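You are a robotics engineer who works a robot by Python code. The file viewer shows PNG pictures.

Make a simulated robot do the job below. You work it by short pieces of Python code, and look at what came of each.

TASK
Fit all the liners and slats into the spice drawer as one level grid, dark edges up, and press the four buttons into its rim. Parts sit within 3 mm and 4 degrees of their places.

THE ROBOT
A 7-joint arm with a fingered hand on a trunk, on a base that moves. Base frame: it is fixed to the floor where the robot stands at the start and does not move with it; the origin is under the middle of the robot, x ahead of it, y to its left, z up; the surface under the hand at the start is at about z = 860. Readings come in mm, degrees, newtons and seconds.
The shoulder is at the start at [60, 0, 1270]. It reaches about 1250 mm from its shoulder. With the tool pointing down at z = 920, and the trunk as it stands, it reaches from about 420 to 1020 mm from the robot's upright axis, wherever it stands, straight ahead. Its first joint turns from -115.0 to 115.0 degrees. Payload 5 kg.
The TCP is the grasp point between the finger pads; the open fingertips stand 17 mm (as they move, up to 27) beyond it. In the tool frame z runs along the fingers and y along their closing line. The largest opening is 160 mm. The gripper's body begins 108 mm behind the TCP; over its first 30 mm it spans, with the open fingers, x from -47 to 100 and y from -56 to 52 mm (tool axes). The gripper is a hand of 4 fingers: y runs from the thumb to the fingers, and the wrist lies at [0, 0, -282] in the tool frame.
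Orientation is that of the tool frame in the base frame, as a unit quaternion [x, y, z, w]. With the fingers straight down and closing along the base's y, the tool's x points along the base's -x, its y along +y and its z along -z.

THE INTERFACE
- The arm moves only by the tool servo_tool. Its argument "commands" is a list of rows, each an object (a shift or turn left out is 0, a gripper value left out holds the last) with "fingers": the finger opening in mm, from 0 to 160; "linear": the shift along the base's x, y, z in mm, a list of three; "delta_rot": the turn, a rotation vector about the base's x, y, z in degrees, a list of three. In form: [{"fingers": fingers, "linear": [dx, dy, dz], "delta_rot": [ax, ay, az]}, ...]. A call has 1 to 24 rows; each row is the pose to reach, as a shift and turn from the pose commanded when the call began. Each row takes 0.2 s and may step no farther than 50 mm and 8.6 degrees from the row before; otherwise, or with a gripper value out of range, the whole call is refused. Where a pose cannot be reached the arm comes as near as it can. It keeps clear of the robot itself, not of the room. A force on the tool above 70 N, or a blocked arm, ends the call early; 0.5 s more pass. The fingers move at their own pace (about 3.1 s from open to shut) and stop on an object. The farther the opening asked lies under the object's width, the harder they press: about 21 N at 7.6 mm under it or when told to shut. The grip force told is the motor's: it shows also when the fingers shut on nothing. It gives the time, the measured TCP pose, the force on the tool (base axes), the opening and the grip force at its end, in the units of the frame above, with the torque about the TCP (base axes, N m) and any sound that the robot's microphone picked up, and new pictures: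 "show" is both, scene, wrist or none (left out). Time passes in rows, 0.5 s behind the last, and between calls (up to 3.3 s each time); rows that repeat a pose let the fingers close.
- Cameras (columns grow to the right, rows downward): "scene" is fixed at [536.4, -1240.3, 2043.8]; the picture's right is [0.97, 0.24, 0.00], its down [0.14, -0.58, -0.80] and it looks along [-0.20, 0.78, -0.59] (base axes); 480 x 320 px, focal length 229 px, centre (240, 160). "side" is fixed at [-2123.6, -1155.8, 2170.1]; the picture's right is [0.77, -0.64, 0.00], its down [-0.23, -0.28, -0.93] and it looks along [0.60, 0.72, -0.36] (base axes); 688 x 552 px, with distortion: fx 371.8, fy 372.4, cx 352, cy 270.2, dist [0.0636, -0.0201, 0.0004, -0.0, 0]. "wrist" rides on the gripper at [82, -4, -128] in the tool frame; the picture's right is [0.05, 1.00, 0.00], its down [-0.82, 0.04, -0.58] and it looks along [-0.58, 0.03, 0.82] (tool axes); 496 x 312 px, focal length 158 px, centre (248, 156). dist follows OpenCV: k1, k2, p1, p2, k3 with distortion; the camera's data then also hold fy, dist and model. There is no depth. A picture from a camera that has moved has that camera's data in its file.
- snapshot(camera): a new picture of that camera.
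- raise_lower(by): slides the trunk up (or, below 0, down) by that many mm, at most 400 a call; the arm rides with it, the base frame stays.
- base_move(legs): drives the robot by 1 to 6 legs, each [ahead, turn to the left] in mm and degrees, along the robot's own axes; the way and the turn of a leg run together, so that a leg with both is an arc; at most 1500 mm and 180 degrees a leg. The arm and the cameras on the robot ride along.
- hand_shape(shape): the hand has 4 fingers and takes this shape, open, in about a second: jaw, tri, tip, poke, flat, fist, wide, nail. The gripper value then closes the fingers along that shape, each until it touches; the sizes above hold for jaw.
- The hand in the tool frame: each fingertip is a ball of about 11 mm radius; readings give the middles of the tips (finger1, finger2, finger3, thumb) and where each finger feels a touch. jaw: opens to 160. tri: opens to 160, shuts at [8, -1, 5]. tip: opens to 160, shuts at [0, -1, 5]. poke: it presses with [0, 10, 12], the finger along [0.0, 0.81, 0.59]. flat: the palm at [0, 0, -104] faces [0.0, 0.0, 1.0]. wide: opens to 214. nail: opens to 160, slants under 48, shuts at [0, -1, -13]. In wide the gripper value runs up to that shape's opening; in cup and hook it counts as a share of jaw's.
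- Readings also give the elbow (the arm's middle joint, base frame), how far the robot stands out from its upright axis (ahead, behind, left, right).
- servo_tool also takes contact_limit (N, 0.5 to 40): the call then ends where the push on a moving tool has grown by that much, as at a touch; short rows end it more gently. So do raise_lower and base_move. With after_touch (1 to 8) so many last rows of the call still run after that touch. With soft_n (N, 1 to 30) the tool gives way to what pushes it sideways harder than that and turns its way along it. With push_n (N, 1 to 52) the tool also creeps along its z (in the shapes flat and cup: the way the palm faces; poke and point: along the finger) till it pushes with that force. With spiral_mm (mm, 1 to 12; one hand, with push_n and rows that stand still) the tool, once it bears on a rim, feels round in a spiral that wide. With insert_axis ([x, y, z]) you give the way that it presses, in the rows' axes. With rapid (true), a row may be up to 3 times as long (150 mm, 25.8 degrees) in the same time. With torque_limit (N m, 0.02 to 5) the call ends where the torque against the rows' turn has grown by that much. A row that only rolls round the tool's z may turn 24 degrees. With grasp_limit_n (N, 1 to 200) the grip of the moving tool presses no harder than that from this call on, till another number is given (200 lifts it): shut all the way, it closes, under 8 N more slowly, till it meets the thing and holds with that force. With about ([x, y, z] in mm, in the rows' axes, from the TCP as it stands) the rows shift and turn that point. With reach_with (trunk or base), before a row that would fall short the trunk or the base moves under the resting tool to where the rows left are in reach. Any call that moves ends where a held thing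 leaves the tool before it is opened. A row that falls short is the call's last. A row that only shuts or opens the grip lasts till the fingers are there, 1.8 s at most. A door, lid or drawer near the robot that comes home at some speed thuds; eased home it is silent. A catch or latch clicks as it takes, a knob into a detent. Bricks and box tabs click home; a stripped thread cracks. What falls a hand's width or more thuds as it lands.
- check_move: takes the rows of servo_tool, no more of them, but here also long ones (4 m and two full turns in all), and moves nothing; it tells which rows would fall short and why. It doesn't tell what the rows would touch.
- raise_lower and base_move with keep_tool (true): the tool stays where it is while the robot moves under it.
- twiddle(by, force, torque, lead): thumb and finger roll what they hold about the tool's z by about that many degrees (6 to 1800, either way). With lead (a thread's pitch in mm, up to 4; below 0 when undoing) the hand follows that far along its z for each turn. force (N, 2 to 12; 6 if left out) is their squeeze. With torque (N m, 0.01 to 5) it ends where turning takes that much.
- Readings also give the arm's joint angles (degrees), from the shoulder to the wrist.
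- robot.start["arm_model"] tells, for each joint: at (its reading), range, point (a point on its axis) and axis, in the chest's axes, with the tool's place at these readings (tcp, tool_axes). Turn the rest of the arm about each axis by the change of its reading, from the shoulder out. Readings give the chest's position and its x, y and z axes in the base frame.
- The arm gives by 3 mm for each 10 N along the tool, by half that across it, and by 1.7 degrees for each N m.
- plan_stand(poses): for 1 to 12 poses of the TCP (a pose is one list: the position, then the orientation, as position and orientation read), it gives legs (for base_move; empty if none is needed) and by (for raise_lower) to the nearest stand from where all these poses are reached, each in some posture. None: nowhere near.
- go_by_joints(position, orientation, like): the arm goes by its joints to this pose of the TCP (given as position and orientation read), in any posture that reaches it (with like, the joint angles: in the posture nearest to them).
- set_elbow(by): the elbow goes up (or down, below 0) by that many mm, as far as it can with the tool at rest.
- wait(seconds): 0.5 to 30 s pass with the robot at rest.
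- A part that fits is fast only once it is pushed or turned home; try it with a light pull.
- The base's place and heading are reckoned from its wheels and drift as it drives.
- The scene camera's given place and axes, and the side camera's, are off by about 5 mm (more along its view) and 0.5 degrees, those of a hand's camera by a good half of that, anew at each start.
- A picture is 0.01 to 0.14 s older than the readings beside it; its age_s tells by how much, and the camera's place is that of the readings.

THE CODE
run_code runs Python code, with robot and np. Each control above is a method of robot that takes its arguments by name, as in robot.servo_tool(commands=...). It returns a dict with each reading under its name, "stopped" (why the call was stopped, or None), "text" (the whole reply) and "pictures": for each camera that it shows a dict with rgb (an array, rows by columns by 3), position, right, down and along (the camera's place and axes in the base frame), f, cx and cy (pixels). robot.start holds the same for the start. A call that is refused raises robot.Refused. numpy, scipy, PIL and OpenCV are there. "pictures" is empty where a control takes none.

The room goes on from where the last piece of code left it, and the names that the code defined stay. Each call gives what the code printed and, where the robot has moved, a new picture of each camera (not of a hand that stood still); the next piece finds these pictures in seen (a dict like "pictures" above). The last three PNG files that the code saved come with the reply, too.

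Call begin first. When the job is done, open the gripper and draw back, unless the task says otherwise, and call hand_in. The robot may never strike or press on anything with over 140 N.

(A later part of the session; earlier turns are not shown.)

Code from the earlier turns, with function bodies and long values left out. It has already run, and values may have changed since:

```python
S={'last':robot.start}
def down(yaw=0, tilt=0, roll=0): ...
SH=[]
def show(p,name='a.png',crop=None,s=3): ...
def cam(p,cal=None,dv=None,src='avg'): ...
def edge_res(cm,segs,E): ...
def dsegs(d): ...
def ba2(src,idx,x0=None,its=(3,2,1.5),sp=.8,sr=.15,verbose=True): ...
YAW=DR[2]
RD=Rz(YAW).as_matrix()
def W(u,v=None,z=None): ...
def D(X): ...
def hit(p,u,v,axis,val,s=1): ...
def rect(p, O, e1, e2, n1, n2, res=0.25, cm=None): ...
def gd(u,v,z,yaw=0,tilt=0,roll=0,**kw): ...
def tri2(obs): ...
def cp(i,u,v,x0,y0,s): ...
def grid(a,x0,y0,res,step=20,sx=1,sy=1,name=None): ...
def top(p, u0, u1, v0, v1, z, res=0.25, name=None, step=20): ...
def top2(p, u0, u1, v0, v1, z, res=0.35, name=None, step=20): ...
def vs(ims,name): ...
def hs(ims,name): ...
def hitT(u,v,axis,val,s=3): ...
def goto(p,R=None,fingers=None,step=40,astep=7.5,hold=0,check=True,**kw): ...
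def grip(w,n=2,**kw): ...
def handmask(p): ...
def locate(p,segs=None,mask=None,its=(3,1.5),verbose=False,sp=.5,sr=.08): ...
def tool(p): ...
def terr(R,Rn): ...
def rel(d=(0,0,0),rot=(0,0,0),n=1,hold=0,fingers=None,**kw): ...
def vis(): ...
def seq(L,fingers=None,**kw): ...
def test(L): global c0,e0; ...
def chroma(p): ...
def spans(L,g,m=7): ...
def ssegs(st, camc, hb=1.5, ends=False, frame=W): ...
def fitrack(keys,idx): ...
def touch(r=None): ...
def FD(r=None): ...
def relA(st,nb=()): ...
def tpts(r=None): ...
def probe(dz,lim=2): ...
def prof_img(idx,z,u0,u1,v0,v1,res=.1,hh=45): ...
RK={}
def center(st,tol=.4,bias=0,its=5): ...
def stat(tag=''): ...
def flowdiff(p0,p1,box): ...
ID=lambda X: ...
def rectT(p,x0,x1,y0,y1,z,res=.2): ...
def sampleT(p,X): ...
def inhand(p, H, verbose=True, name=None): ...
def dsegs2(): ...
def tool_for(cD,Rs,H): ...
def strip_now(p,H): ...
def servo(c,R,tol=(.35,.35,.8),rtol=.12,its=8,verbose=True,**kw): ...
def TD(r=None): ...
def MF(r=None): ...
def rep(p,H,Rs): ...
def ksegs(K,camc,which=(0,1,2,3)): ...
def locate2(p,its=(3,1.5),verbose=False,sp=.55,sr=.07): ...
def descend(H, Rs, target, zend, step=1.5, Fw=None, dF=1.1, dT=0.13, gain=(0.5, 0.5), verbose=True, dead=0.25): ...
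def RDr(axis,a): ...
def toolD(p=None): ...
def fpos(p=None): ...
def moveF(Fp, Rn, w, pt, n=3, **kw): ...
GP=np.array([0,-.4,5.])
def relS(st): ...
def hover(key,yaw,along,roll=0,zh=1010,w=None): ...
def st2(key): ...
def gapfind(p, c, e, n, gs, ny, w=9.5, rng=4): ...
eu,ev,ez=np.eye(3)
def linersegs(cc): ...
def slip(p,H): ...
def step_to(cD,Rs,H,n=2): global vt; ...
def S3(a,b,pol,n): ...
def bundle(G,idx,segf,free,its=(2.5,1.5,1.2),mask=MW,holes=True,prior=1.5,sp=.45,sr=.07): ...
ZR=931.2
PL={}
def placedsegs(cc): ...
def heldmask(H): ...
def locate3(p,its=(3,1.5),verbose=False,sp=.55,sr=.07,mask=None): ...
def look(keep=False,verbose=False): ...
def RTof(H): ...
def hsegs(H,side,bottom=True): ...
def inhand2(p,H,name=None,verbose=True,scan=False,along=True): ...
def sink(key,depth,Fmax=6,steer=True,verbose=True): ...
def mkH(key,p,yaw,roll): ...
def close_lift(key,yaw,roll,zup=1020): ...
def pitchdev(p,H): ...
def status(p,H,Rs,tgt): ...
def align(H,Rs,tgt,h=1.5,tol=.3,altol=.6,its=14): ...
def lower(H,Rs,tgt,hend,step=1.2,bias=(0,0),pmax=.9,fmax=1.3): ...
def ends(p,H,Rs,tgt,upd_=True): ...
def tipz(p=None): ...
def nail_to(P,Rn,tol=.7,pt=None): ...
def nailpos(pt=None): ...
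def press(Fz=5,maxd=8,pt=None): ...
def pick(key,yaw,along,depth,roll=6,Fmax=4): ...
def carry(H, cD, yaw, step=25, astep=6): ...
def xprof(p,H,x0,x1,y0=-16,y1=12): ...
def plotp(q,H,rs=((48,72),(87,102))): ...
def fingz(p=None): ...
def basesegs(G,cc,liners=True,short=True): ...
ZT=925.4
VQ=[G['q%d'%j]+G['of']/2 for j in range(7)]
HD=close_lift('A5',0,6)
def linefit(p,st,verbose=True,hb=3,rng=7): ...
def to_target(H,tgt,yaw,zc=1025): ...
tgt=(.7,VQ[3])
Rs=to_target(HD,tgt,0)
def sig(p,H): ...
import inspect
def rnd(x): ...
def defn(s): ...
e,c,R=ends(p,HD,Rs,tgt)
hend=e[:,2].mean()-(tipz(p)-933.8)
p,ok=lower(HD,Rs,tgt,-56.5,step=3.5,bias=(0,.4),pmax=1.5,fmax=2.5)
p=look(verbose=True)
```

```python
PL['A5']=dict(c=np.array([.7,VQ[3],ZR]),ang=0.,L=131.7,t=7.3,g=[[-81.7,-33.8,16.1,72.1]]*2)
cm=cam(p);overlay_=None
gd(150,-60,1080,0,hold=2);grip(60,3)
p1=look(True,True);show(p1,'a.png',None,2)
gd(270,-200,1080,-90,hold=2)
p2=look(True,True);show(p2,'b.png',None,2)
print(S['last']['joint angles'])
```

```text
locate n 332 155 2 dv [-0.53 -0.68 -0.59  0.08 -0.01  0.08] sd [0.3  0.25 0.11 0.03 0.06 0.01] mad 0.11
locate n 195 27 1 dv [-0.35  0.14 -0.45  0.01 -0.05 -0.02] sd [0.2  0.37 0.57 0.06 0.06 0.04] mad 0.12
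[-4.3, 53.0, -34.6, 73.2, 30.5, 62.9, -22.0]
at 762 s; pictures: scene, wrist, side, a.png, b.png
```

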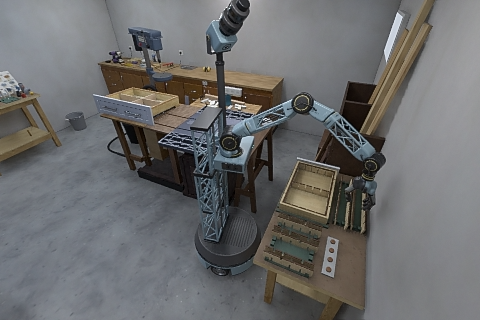

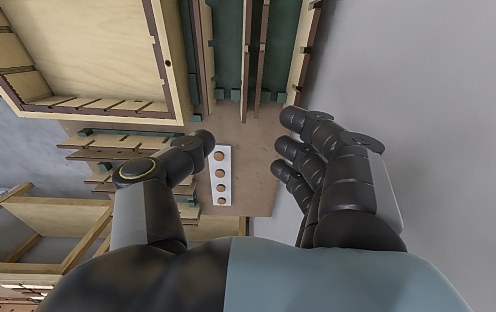

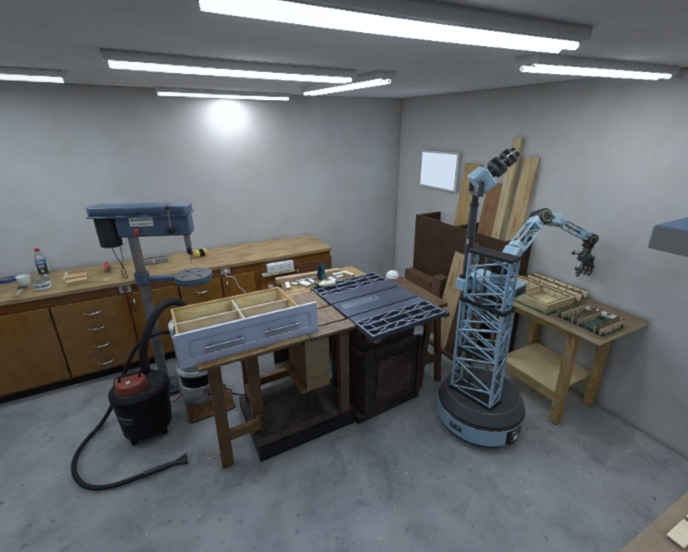

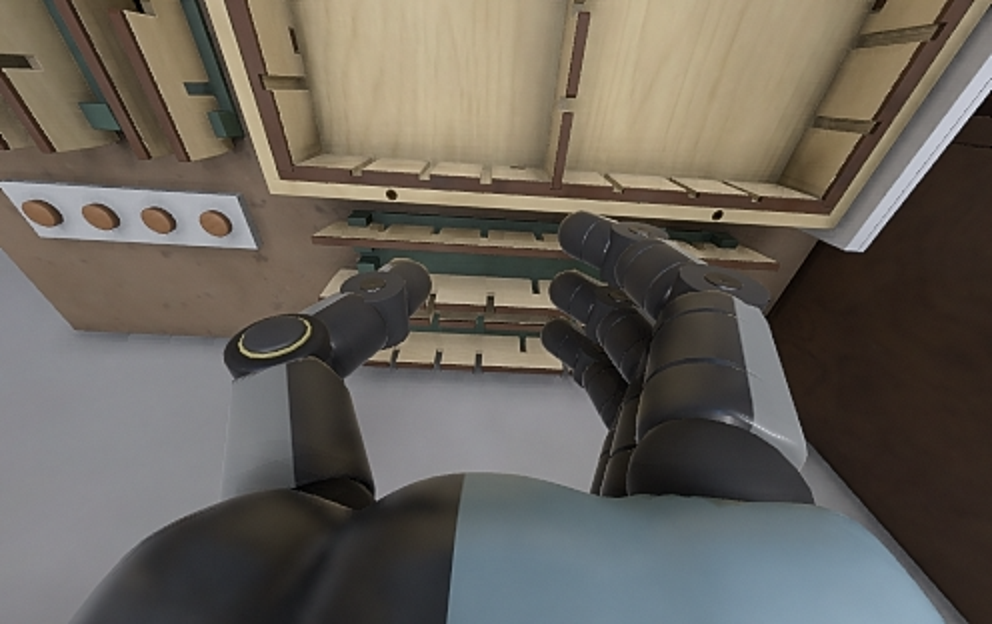

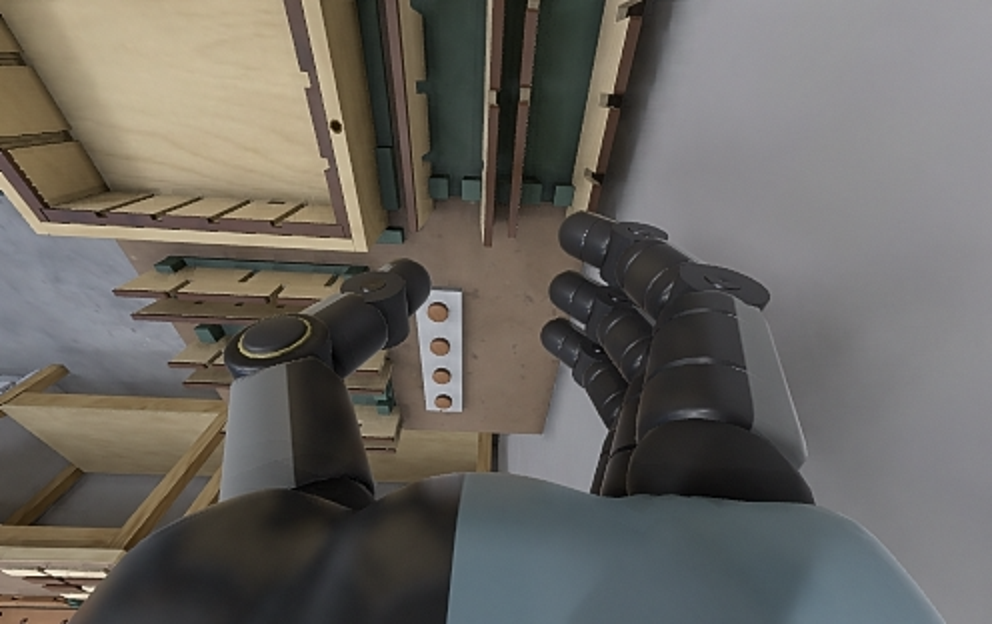

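```python
show(p2,'a.png',(170,0,350,130),7)
hs([top(p2,160,420,-270,-90,925.4,.3,step=20),top(p2,160,420,-270,-50,880,.3,step=20)]).save('b.png')
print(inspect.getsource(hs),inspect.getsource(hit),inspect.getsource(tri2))
```

```text
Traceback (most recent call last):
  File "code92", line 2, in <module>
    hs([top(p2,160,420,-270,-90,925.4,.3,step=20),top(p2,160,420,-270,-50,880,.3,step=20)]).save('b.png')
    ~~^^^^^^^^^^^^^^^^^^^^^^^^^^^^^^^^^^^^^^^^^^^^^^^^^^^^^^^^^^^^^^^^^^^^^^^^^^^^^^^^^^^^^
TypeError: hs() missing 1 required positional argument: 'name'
at 762 s; pictures: a.png
```

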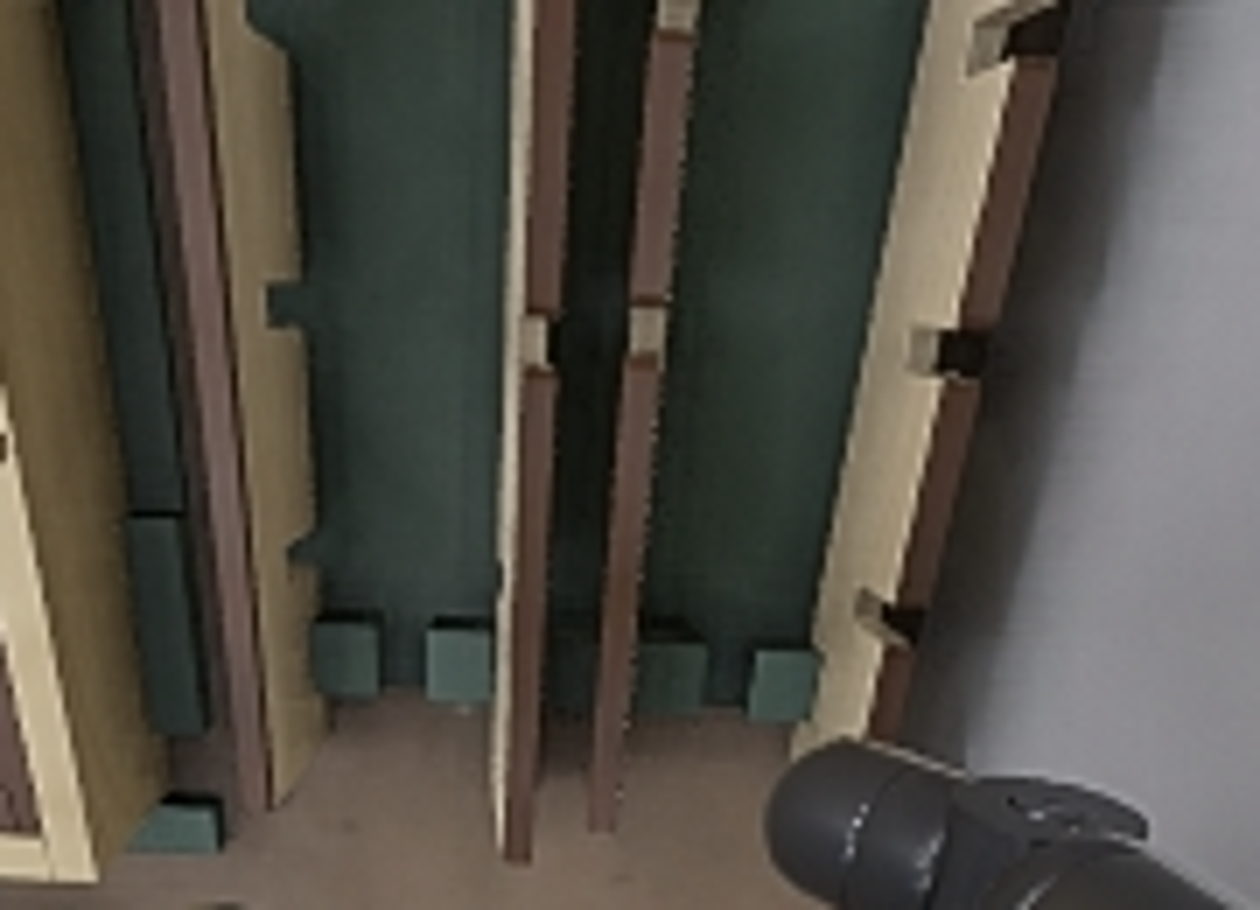

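```python
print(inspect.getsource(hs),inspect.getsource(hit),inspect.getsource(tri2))
gd(240,-200,1020,-90,hold=2)
p3=look(True,True);show(p3,'a.png',(170,0,400,130),6)
hs([top(p2,160,420,-270,-90,925.4,.4,step=20),top(p3,160,420,-270,-90,925.4,.4,step=20)],'b.png')
hs([top(p2,160,420,-270,-90,878,.4,step=20),top(p3,160,420,-270,-90,878,.4,step=20)],'c.png')
print(D(cam(p2)[1]),D(cam(p3)[1]))
```

```text
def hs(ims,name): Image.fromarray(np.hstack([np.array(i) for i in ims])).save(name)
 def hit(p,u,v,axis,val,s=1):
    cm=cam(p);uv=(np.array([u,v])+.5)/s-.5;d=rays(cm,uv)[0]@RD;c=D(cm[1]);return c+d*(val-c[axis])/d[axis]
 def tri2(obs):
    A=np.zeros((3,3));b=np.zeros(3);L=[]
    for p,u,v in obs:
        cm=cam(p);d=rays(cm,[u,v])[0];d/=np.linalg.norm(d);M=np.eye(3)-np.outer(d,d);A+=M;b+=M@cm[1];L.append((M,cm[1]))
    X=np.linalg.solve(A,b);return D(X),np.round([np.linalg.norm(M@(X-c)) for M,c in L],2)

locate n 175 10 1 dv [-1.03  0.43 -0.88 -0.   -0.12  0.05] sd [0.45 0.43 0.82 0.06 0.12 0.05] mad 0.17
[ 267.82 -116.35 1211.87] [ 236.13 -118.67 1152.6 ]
at 763 s; pictures: scene, wrist, side, a.png, b.png, c.png
```

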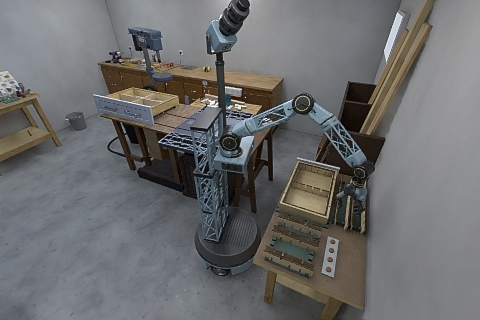

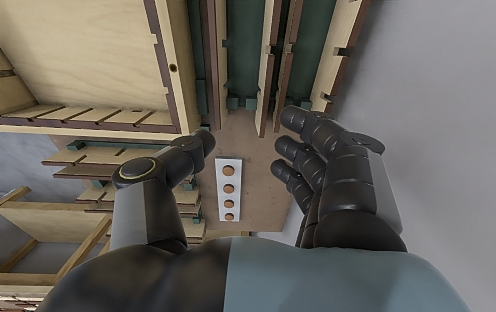

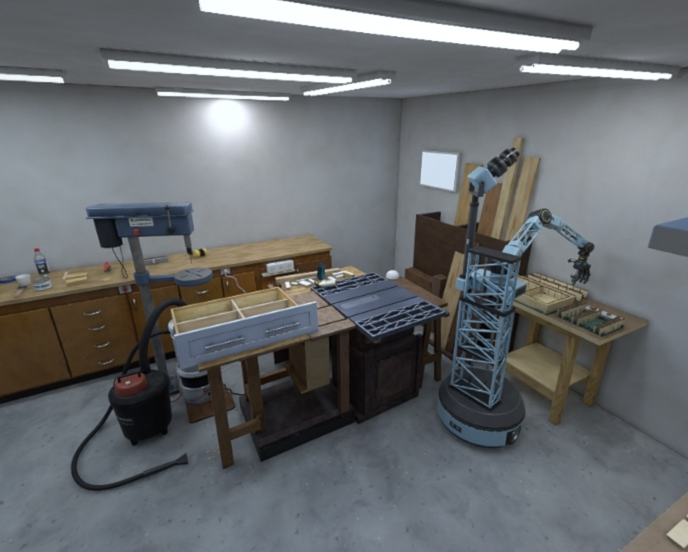

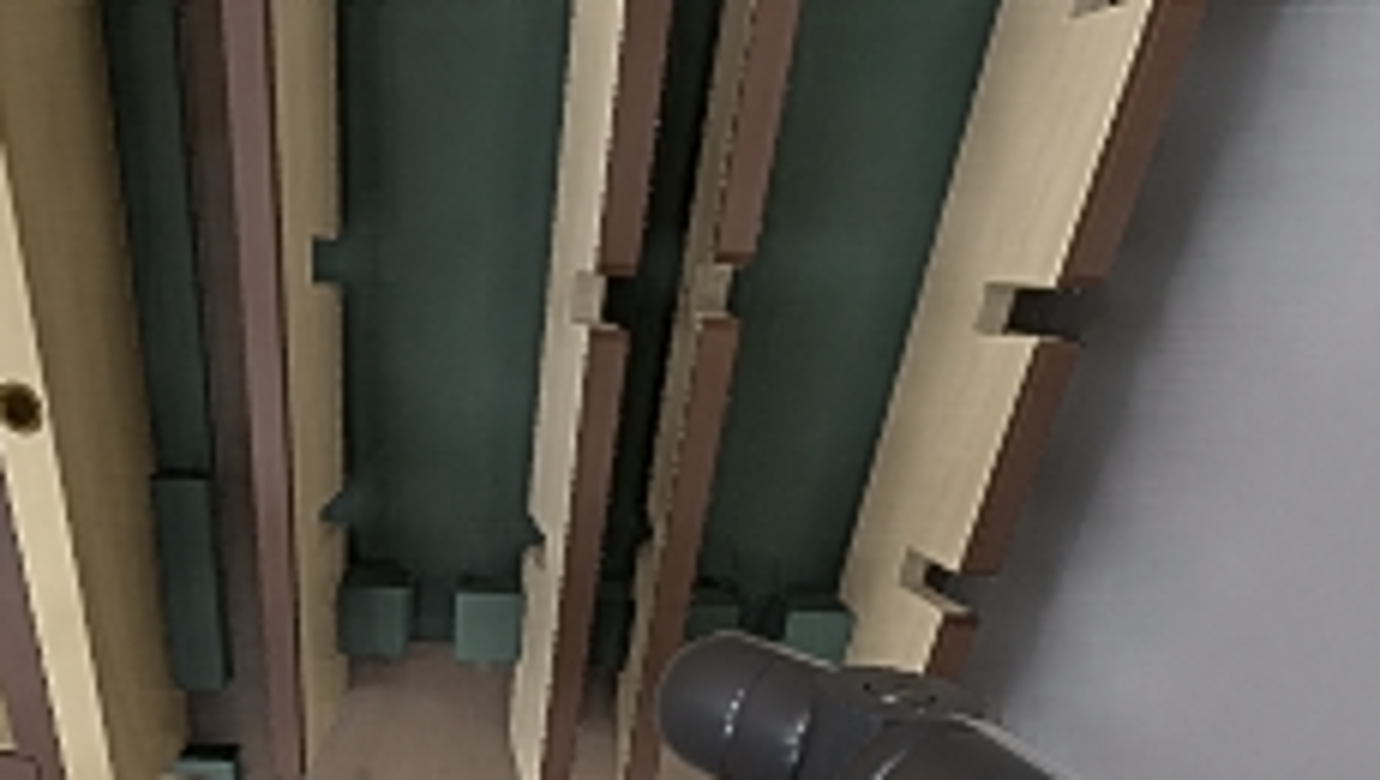

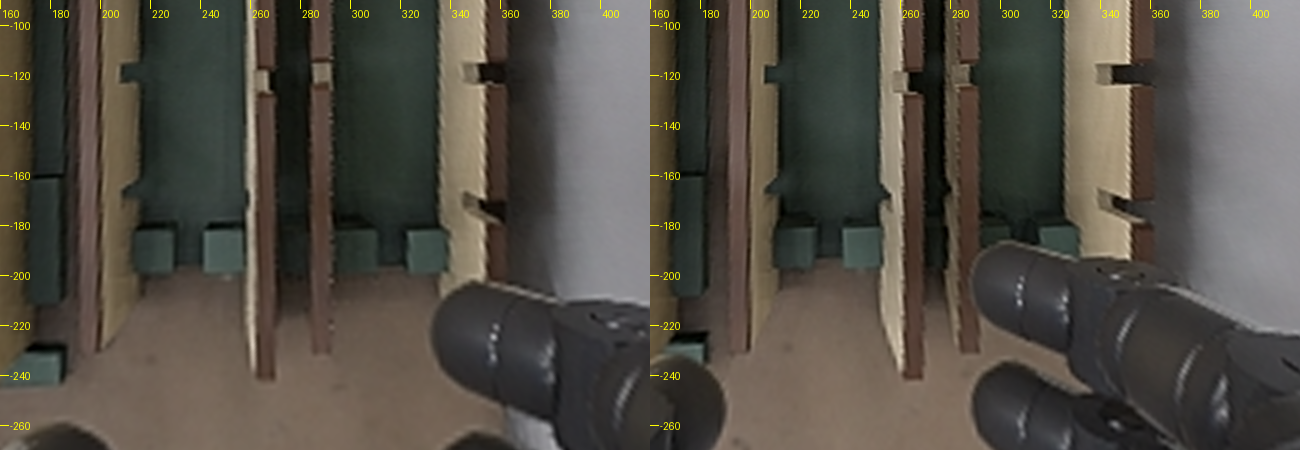

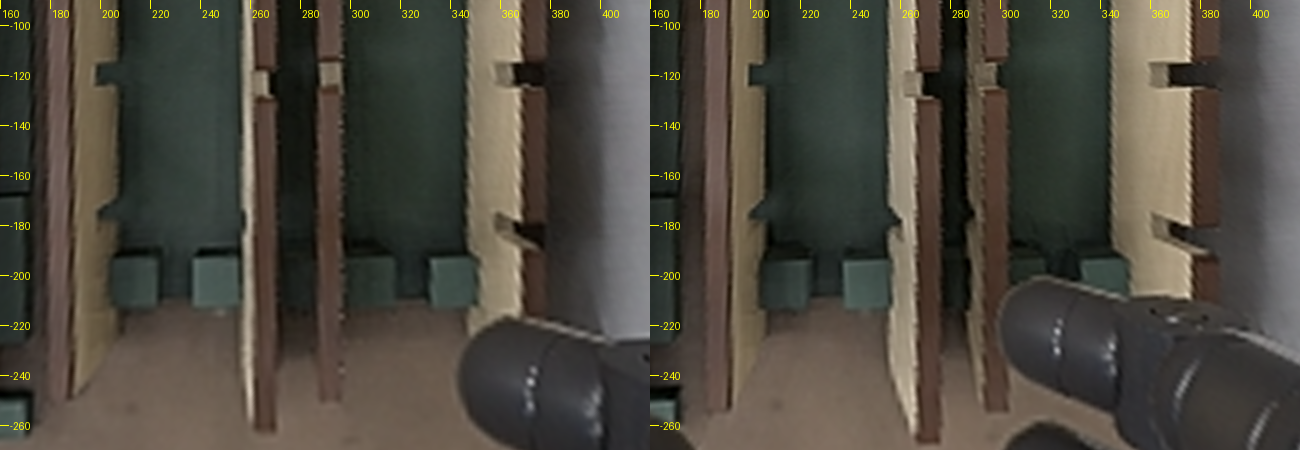

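```python
for k,u in (('B0',196.),('B2',266.5),('B3',288.),('B5',358.5)): RK[k]['c'][0]=u
grip(22,3)
Rn=RDr(ev,-6)*down(YAW-90);TH=lambda:np.array([0,-S['last']['grip_width']/2-14.5,18.8])
goto(W(277.3,0,990)-Rn.apply(TH()),Rn,hold=1)
nail_to([277.3,0,933],Rn,pt=TH())
p=look(verbose=True)
for k in ('B2','B3'): print(k,linefit(p,RK[k])[0])
show(p,'a.png',(110,0,390,250),4)
print(S['last']['joint angles'])
```

```text
locate n 156 0 0 dv [-0.87 -1.17 -0.23  0.05 -0.08 -0.  ] sd [0.38 0.32 0.52 0.07 0.08 0.05] mad 0.16
B2 [-0.35  0.    0.  ]
B3 [-0.75  0.    0.  ]
[-16.1, 62.1, -31.4, 71.6, 35.7, 49.3, -10.9]
at 770 s; pictures: scene, wrist, side, a.png
```

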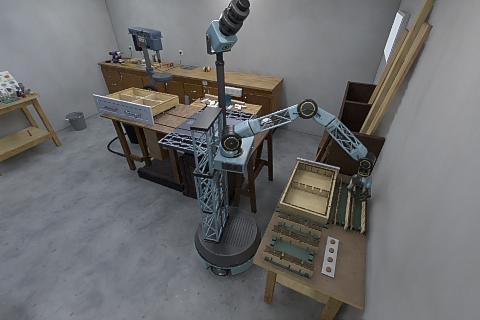

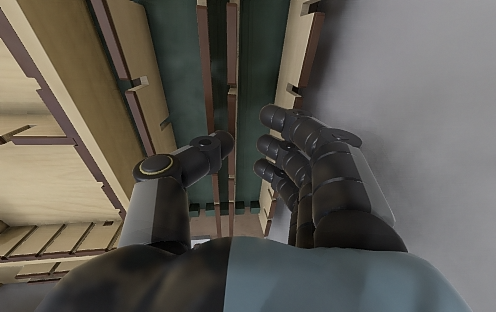

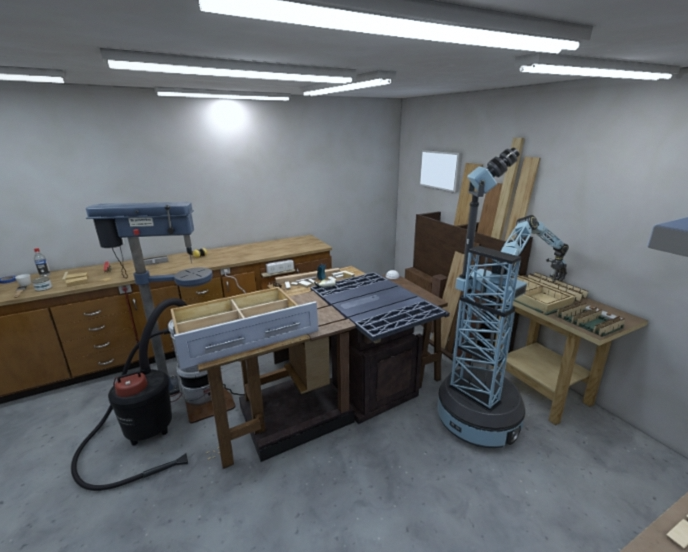

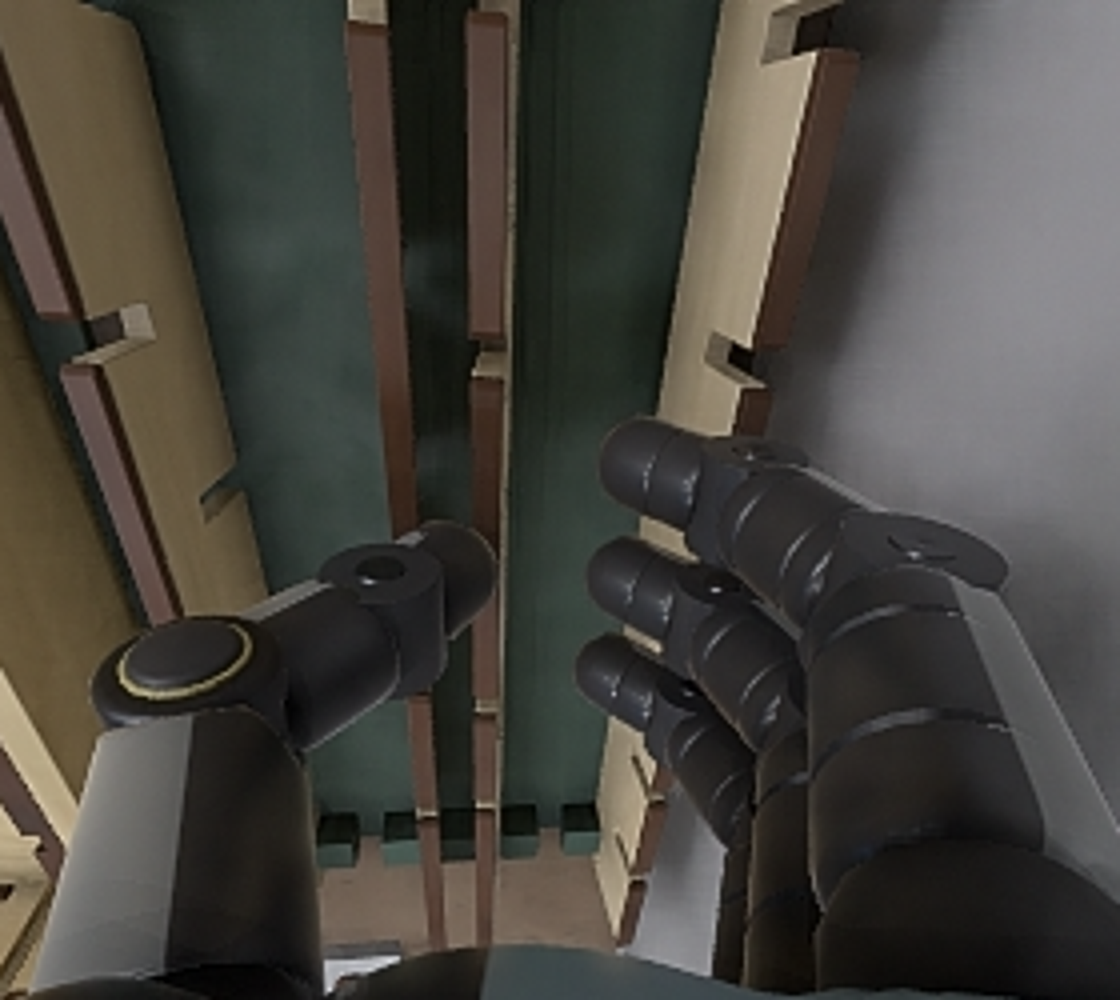

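```python
def rk(keys,p=None):
    p=p or look()
    for k in keys:
        x,s=linefit(p,RK[k]);RK[k]['c']=s['c']
    return [round(RK[k]['c'][0],1) for k in keys]
rel((0,0,-8),n=4,hold=1,contact_limit=3)
for k in range(10):
    r=rel((0,0,-1.5),hold=2);p=look();c,R=toolD(p);t=c+R@TH()
    print(t.round(1),rk(['B2','B3','B5'],p),MF().round(1),[x and x[1:] for x in tpts()])
    if MF()[2]>4 or t[2]<913: break
show(p,'a.png',(110,0,390,250),4)
```

```text
[277.5   0.  923. ] [np.float64(266.5), np.float64(288.6), np.float64(357.1)] [ 0.2 -0.2  0.1] [None, None, None, None]
[277.7  -0.2 922. ] [np.float64(266.5), np.float64(288.8), np.float64(357.3)] [-0.2 -0.2  0. ] [None, None, None, None]
[277.7  -0.2 920.6] [np.float64(266.5), np.float64(288.8), np.float64(357.1)] [-0.3 -0.3  0.8] [None, None, None, [-18.4, 14.3]]
[277.3  -1.2 919.1] [np.float64(262.1), np.float64(293.3), np.float64(357.0)] [ 0.  -0.3  0.2] [None, None, None, None]
[277.5  -1.2 917.8] [np.float64(262.2), np.float64(293.4), np.float64(357.2)] [ 0.3 -0.1  0.1] [None, None, None, None]
[277.8  -0.7 916.3] [np.float64(262.3), np.float64(293.7), np.float64(357.3)] [-0.3 -0.1  0.2] [None, None, None, None]
[277.8  -0.5 914.6] [np.float64(262.3), np.float64(293.7), np.float64(357.2)] [-0.2  0.3  0. ] [None, None, None, [-11.7, 8.7]]
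[277.6  -0.3 913.8] [np.float64(261.9), np.float64(293.9), np.float64(357.3)] [-0.1 -0.2  1.1] [None, None, None, [-29.7, 5.9]]
[278.1  -0.4 911.7] [np.float64(259.9), np.float64(294.0), np.float64(357.0)] [0.5 0.2 0.6] [None, None, None, [-34.9, 2.9]]
at 778 s; pictures: scene, wrist, side, a.png
```

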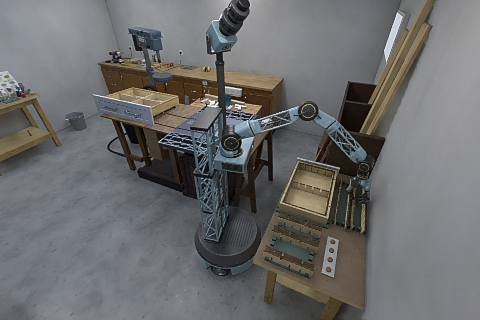

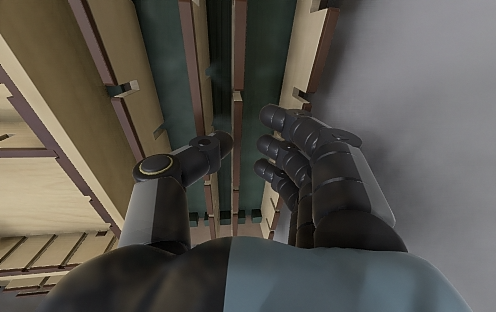

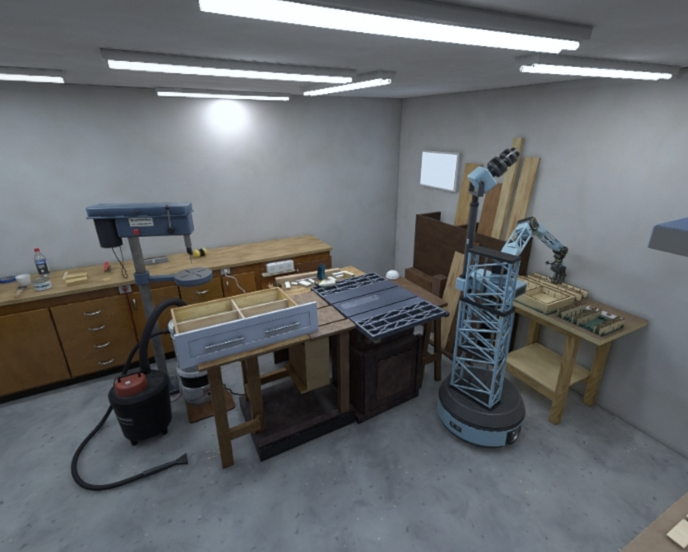

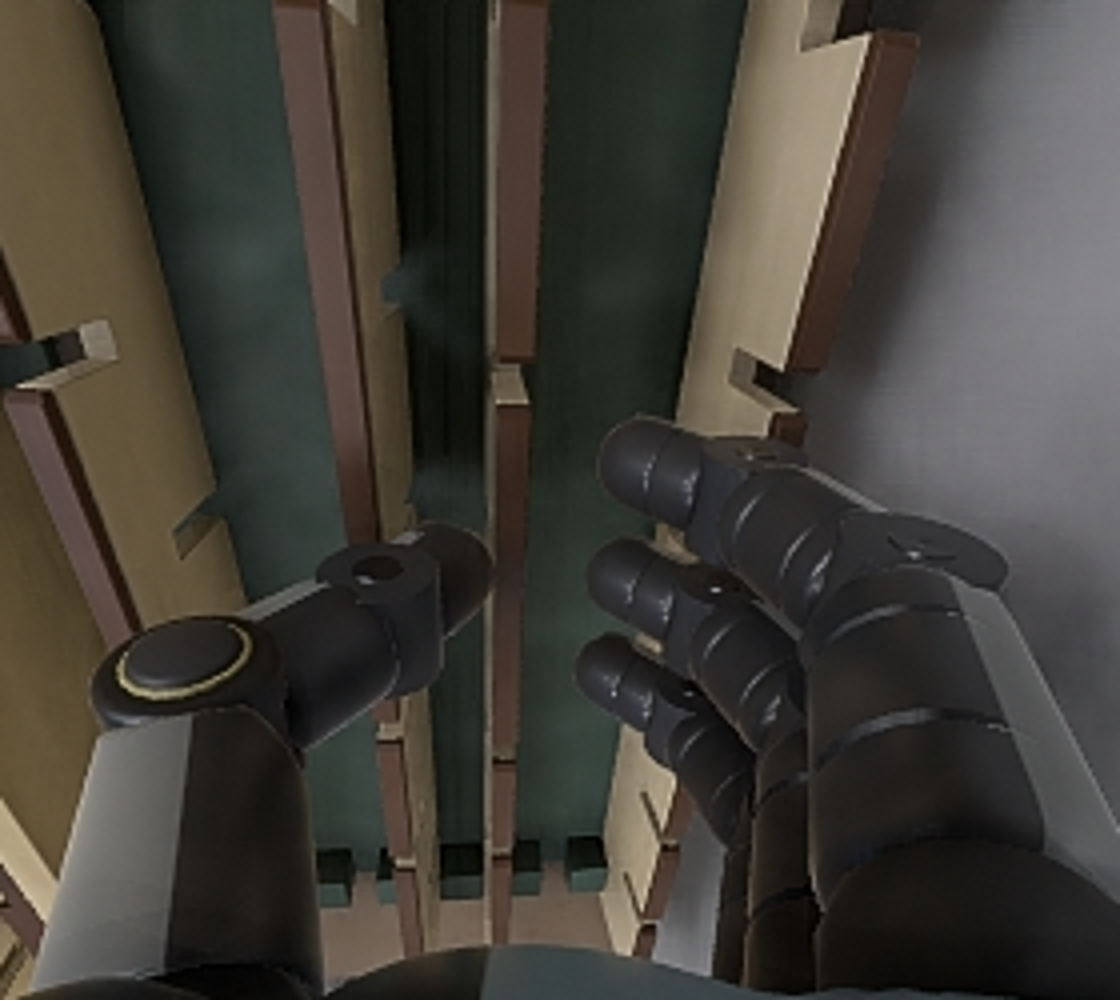

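```python
rel((0,0,26),n=4,hold=1);print(rk(['B2','B3','B5']))
st=RK['B3'];grip(st['t']+2.5,3)
goto(W(st['c'][0],0,ZT+14)-Rn.apply(GP),Rn,step=8,hold=1,contact_limit=4)
p=center(st);c,R=tool(p);er=-terr(R,Rn);print(er,D(c+R@GP))
rel([0,-D(c+R@GP)[1],0],er,hold=1);p=center(st)
sink('B3',3,Fmax=4,verbose=True);st2('B3');grip(st['t']-.8,3);st2('B3')
show(look(),'a.png',(110,0,390,250),4)
```

```text
[np.float64(263.2), np.float64(293.4), np.float64(357.3)]
centred off 0.22 [293.83   0.11 938.55] line [-0.7  0.   0. ]
[-0.04 -0.26  0.22] [293.83   0.11 938.55]
centred off 0.32 [292.83   0.82 939.52] line [0.2 0.  0. ]
off 0.48 [293.17   0.72 935.77] -0.3 [ 0.4 -0.   0.1] 8.4 [None, None, None, None]
off 0.69 [292.76   1.39 933.86] -0.1 [-0.  -0.4 -0.2] 8.4 [None, None, None, None]
off 0.63 [292.92   0.75 932.73] -0.2 [ 0.5  0.2 -0. ] 8.4 [None, None, None, None]
off 0.36 [292.74   0.75 930.47] 0.2 [0.  0.3 0.1] 8.4 [None, None, None, None]
off 0.15 [293.55   1.1  929.72] -0.4 [0.7 0.  0.3] 8.4 [None, None, None, [-31.3, 5.1]]
off -0.09 [294.39   2.36 927.27] -1.0 [1.1 0.2 0.5] 9.0 [None, None, None, [-31.9, 2.5]]
off -0.37 [293.47   1.42 926.53] 0.2 [ 1.3 -0.1  1.5] 10.6 [None, None, None, [-33.4, 2.2]]
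off -0.22 [294.82   1.36 926.13] -1.3 [1.9 0.3 3.2] 9.6 [None, None, None, [-33.3, 0.9]]
off -0.02 [294.72   1.34 925.83] -1.4 [3.  0.1 4.5] 7.9 [None, None, None, [-32.3, 1.1]]
off -0.02 [294.72   1.34 925.83] -1.4 [3.  0.1 4.5] 7.9 [None, None, None, [-32.3, 1.1]]
off 0.25 [293.65   0.08 924.95] -0.6 [2.3 0.4 3.8] 5.7 [[3.3, 5.3], None, None, [-27.5, 1.0]]
at 792 s; pictures: scene, wrist, side, a.png
```

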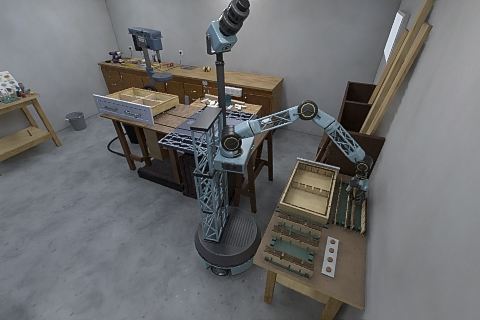

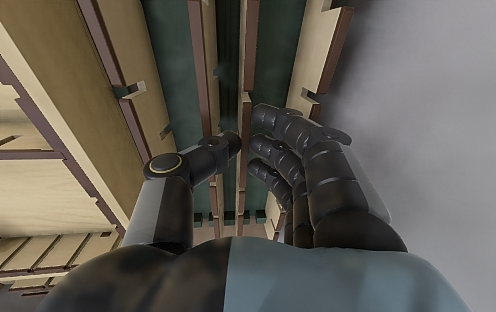

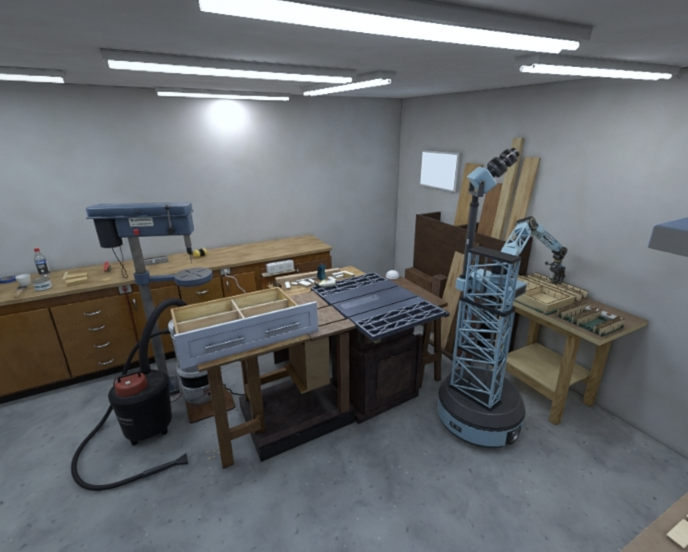

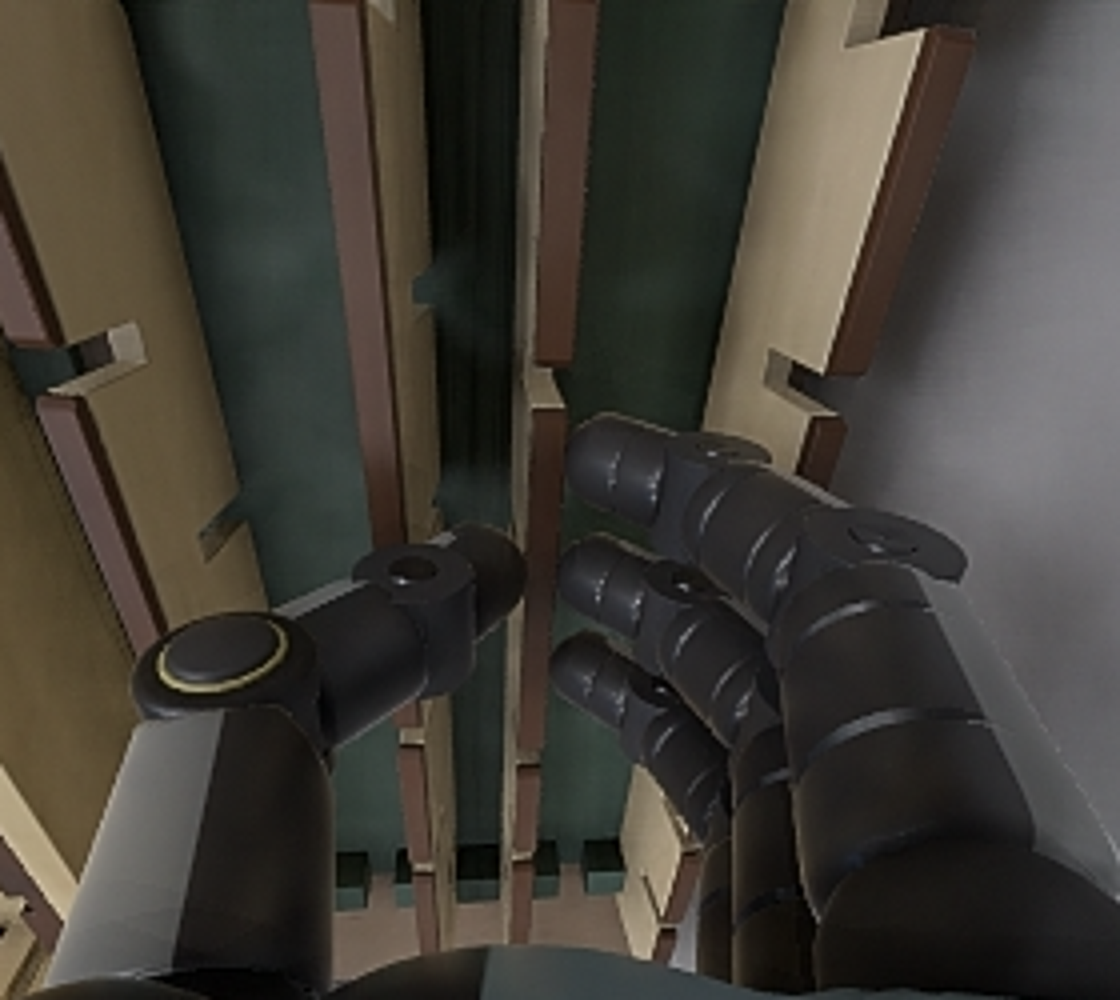

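```python
grip(9.8,3)
Rn0=down(YAW-90)
p=look();c,R=tool(p);g=D(c+R@GP)
c1=W(g+[2.5,0,0])-Rn0.apply(GP)
rel((c1-c)@RD,-terr(R,Rn0),n=4,hold=2);st2('B3');print(rk(['B2','B3']))
for k in range(3):
    rel((0.3,0,-1.3),hold=2);c=st2('B3')
    if MF()[2]>4 or c[2]<921.8: break
grip(6.5,3);st2('B3');print(rk(['B2','B3']))
show(look(),'a.png',(110,0,390,250),4)
```

```text
off -2.28 [296.58  -0.14 923.46] -1.0 [1.9 0.2 1.4] 9.5 [None, None, None, [-34.3, 1.6]]
[np.float64(259.3), np.float64(294.1)]
off -1.68 [296.33   0.65 921.99] -0.6 [0.4 0.1 0.7] 9.1 [None, None, None, [-17.7, 3.2]]
off -0.93 [296.28   0.66 920.08] -1.3 [-0.2  0.3  0.4] 8.3 [None, None, None, [-20.0, 2.0]]
off 0.71 [296.24   0.64 919.68] -2.9 [-0.7 -0.1  0.3] 6.4 [None, None, None, [-3.7, 5.0]]
[np.float64(259.4), np.float64(296.9)]
at 797 s; pictures: scene, wrist, side, a.png
```

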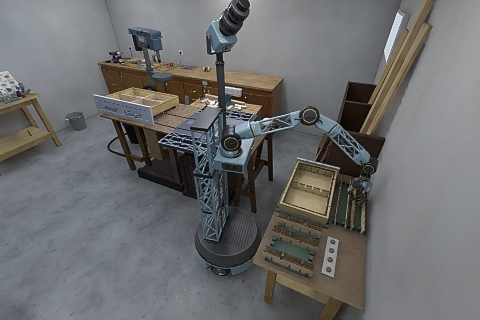

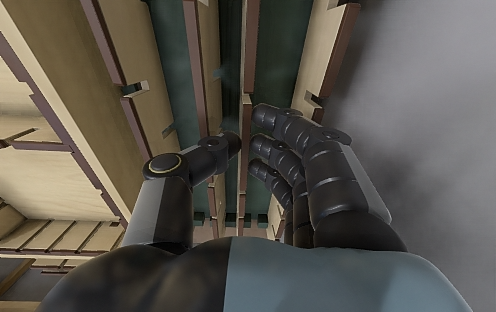

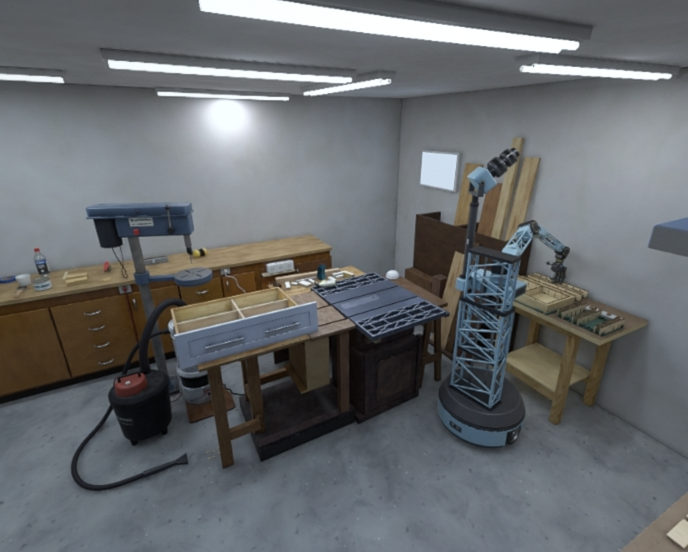

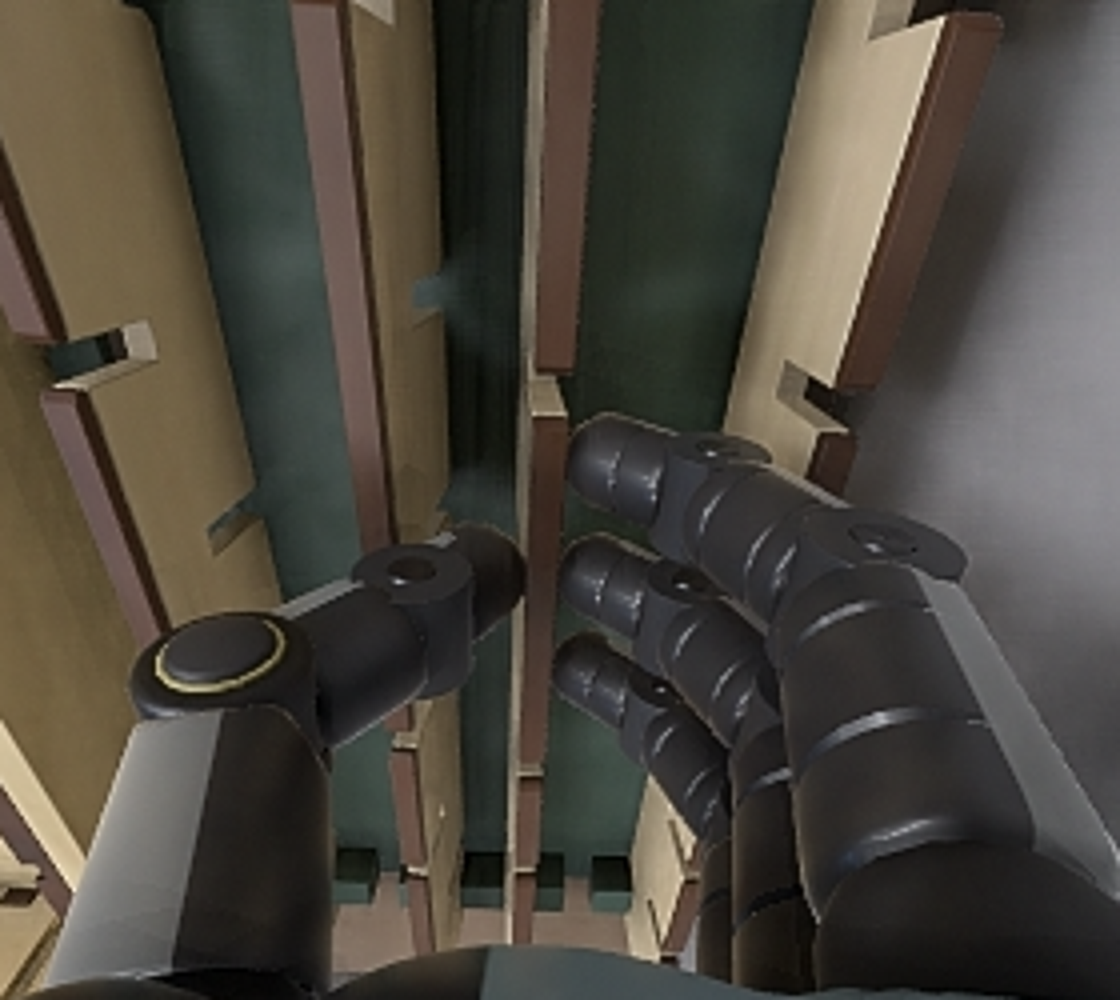

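```python
S['yaw']=YAW-90
HD=close_lift('B3',-90,5,zup=1005);HD['ref']=sig(SH[-1],HD)
print(np.c_[S['sc']].round(1)[::3].tolist(),HD['wt'])
plotp(SH[-1],HD).save('c.png')
```

```text
off 0.35 [297.45   0.76 918.66] -1.0 [0.1 0.1 0.1] 3.1 [[2.4, 6.2], [4.4, 5.8], [4.4, 6.1], [-3.3, 3.2]]
[-0.1  0.3 -1.7] 3.1 [[3.4, 6.4], [2.9, 5.7], [3.5, 5.9], [-4.1, 3.9]]
[-0.1  0.1 -1.1] 3.1 [[3.0, 6.3], [3.1, 6.3], [3.2, 6.4], [-3.7, 3.7]]
 [ 298.52    0.28 1003.4 ] w 3.1 gf 21.5 T [0.02, 0.02, 0.0] ['mean force: [-0.16, 0.28, -1.37]', 'touch: [[29.5, 3.0, 5.4], [-0.1, 3.4, 6.6], [-29.7, 3.1, 6.6], [0.5, -4.1, 4.5]]'] 
in hand c [-0.75 -0.01 -1.75] yaw -0.21 roll 4.60 (25) gaps [[-119.5, 3.3, 12.2], [-67.5, 2.1, 33.8], [46.7, 0.7, 86.8]]
[[2.6, 7.1], [2.9, 7.1], [3.2, 4.2], [3.5, 7.5], [3.8, 8.3], [4.1, 9.1], [4.4, 24.1], [4.7, 25.0], [5.0, 25.0], [5.3, 25.0], [5.6, 25.0], [5.9, 23.5], [6.2, 13.1], [6.5, 5.3]] 1.37
at 803 s; pictures: scene, wrist, side, b.png, a.png, c.png
```

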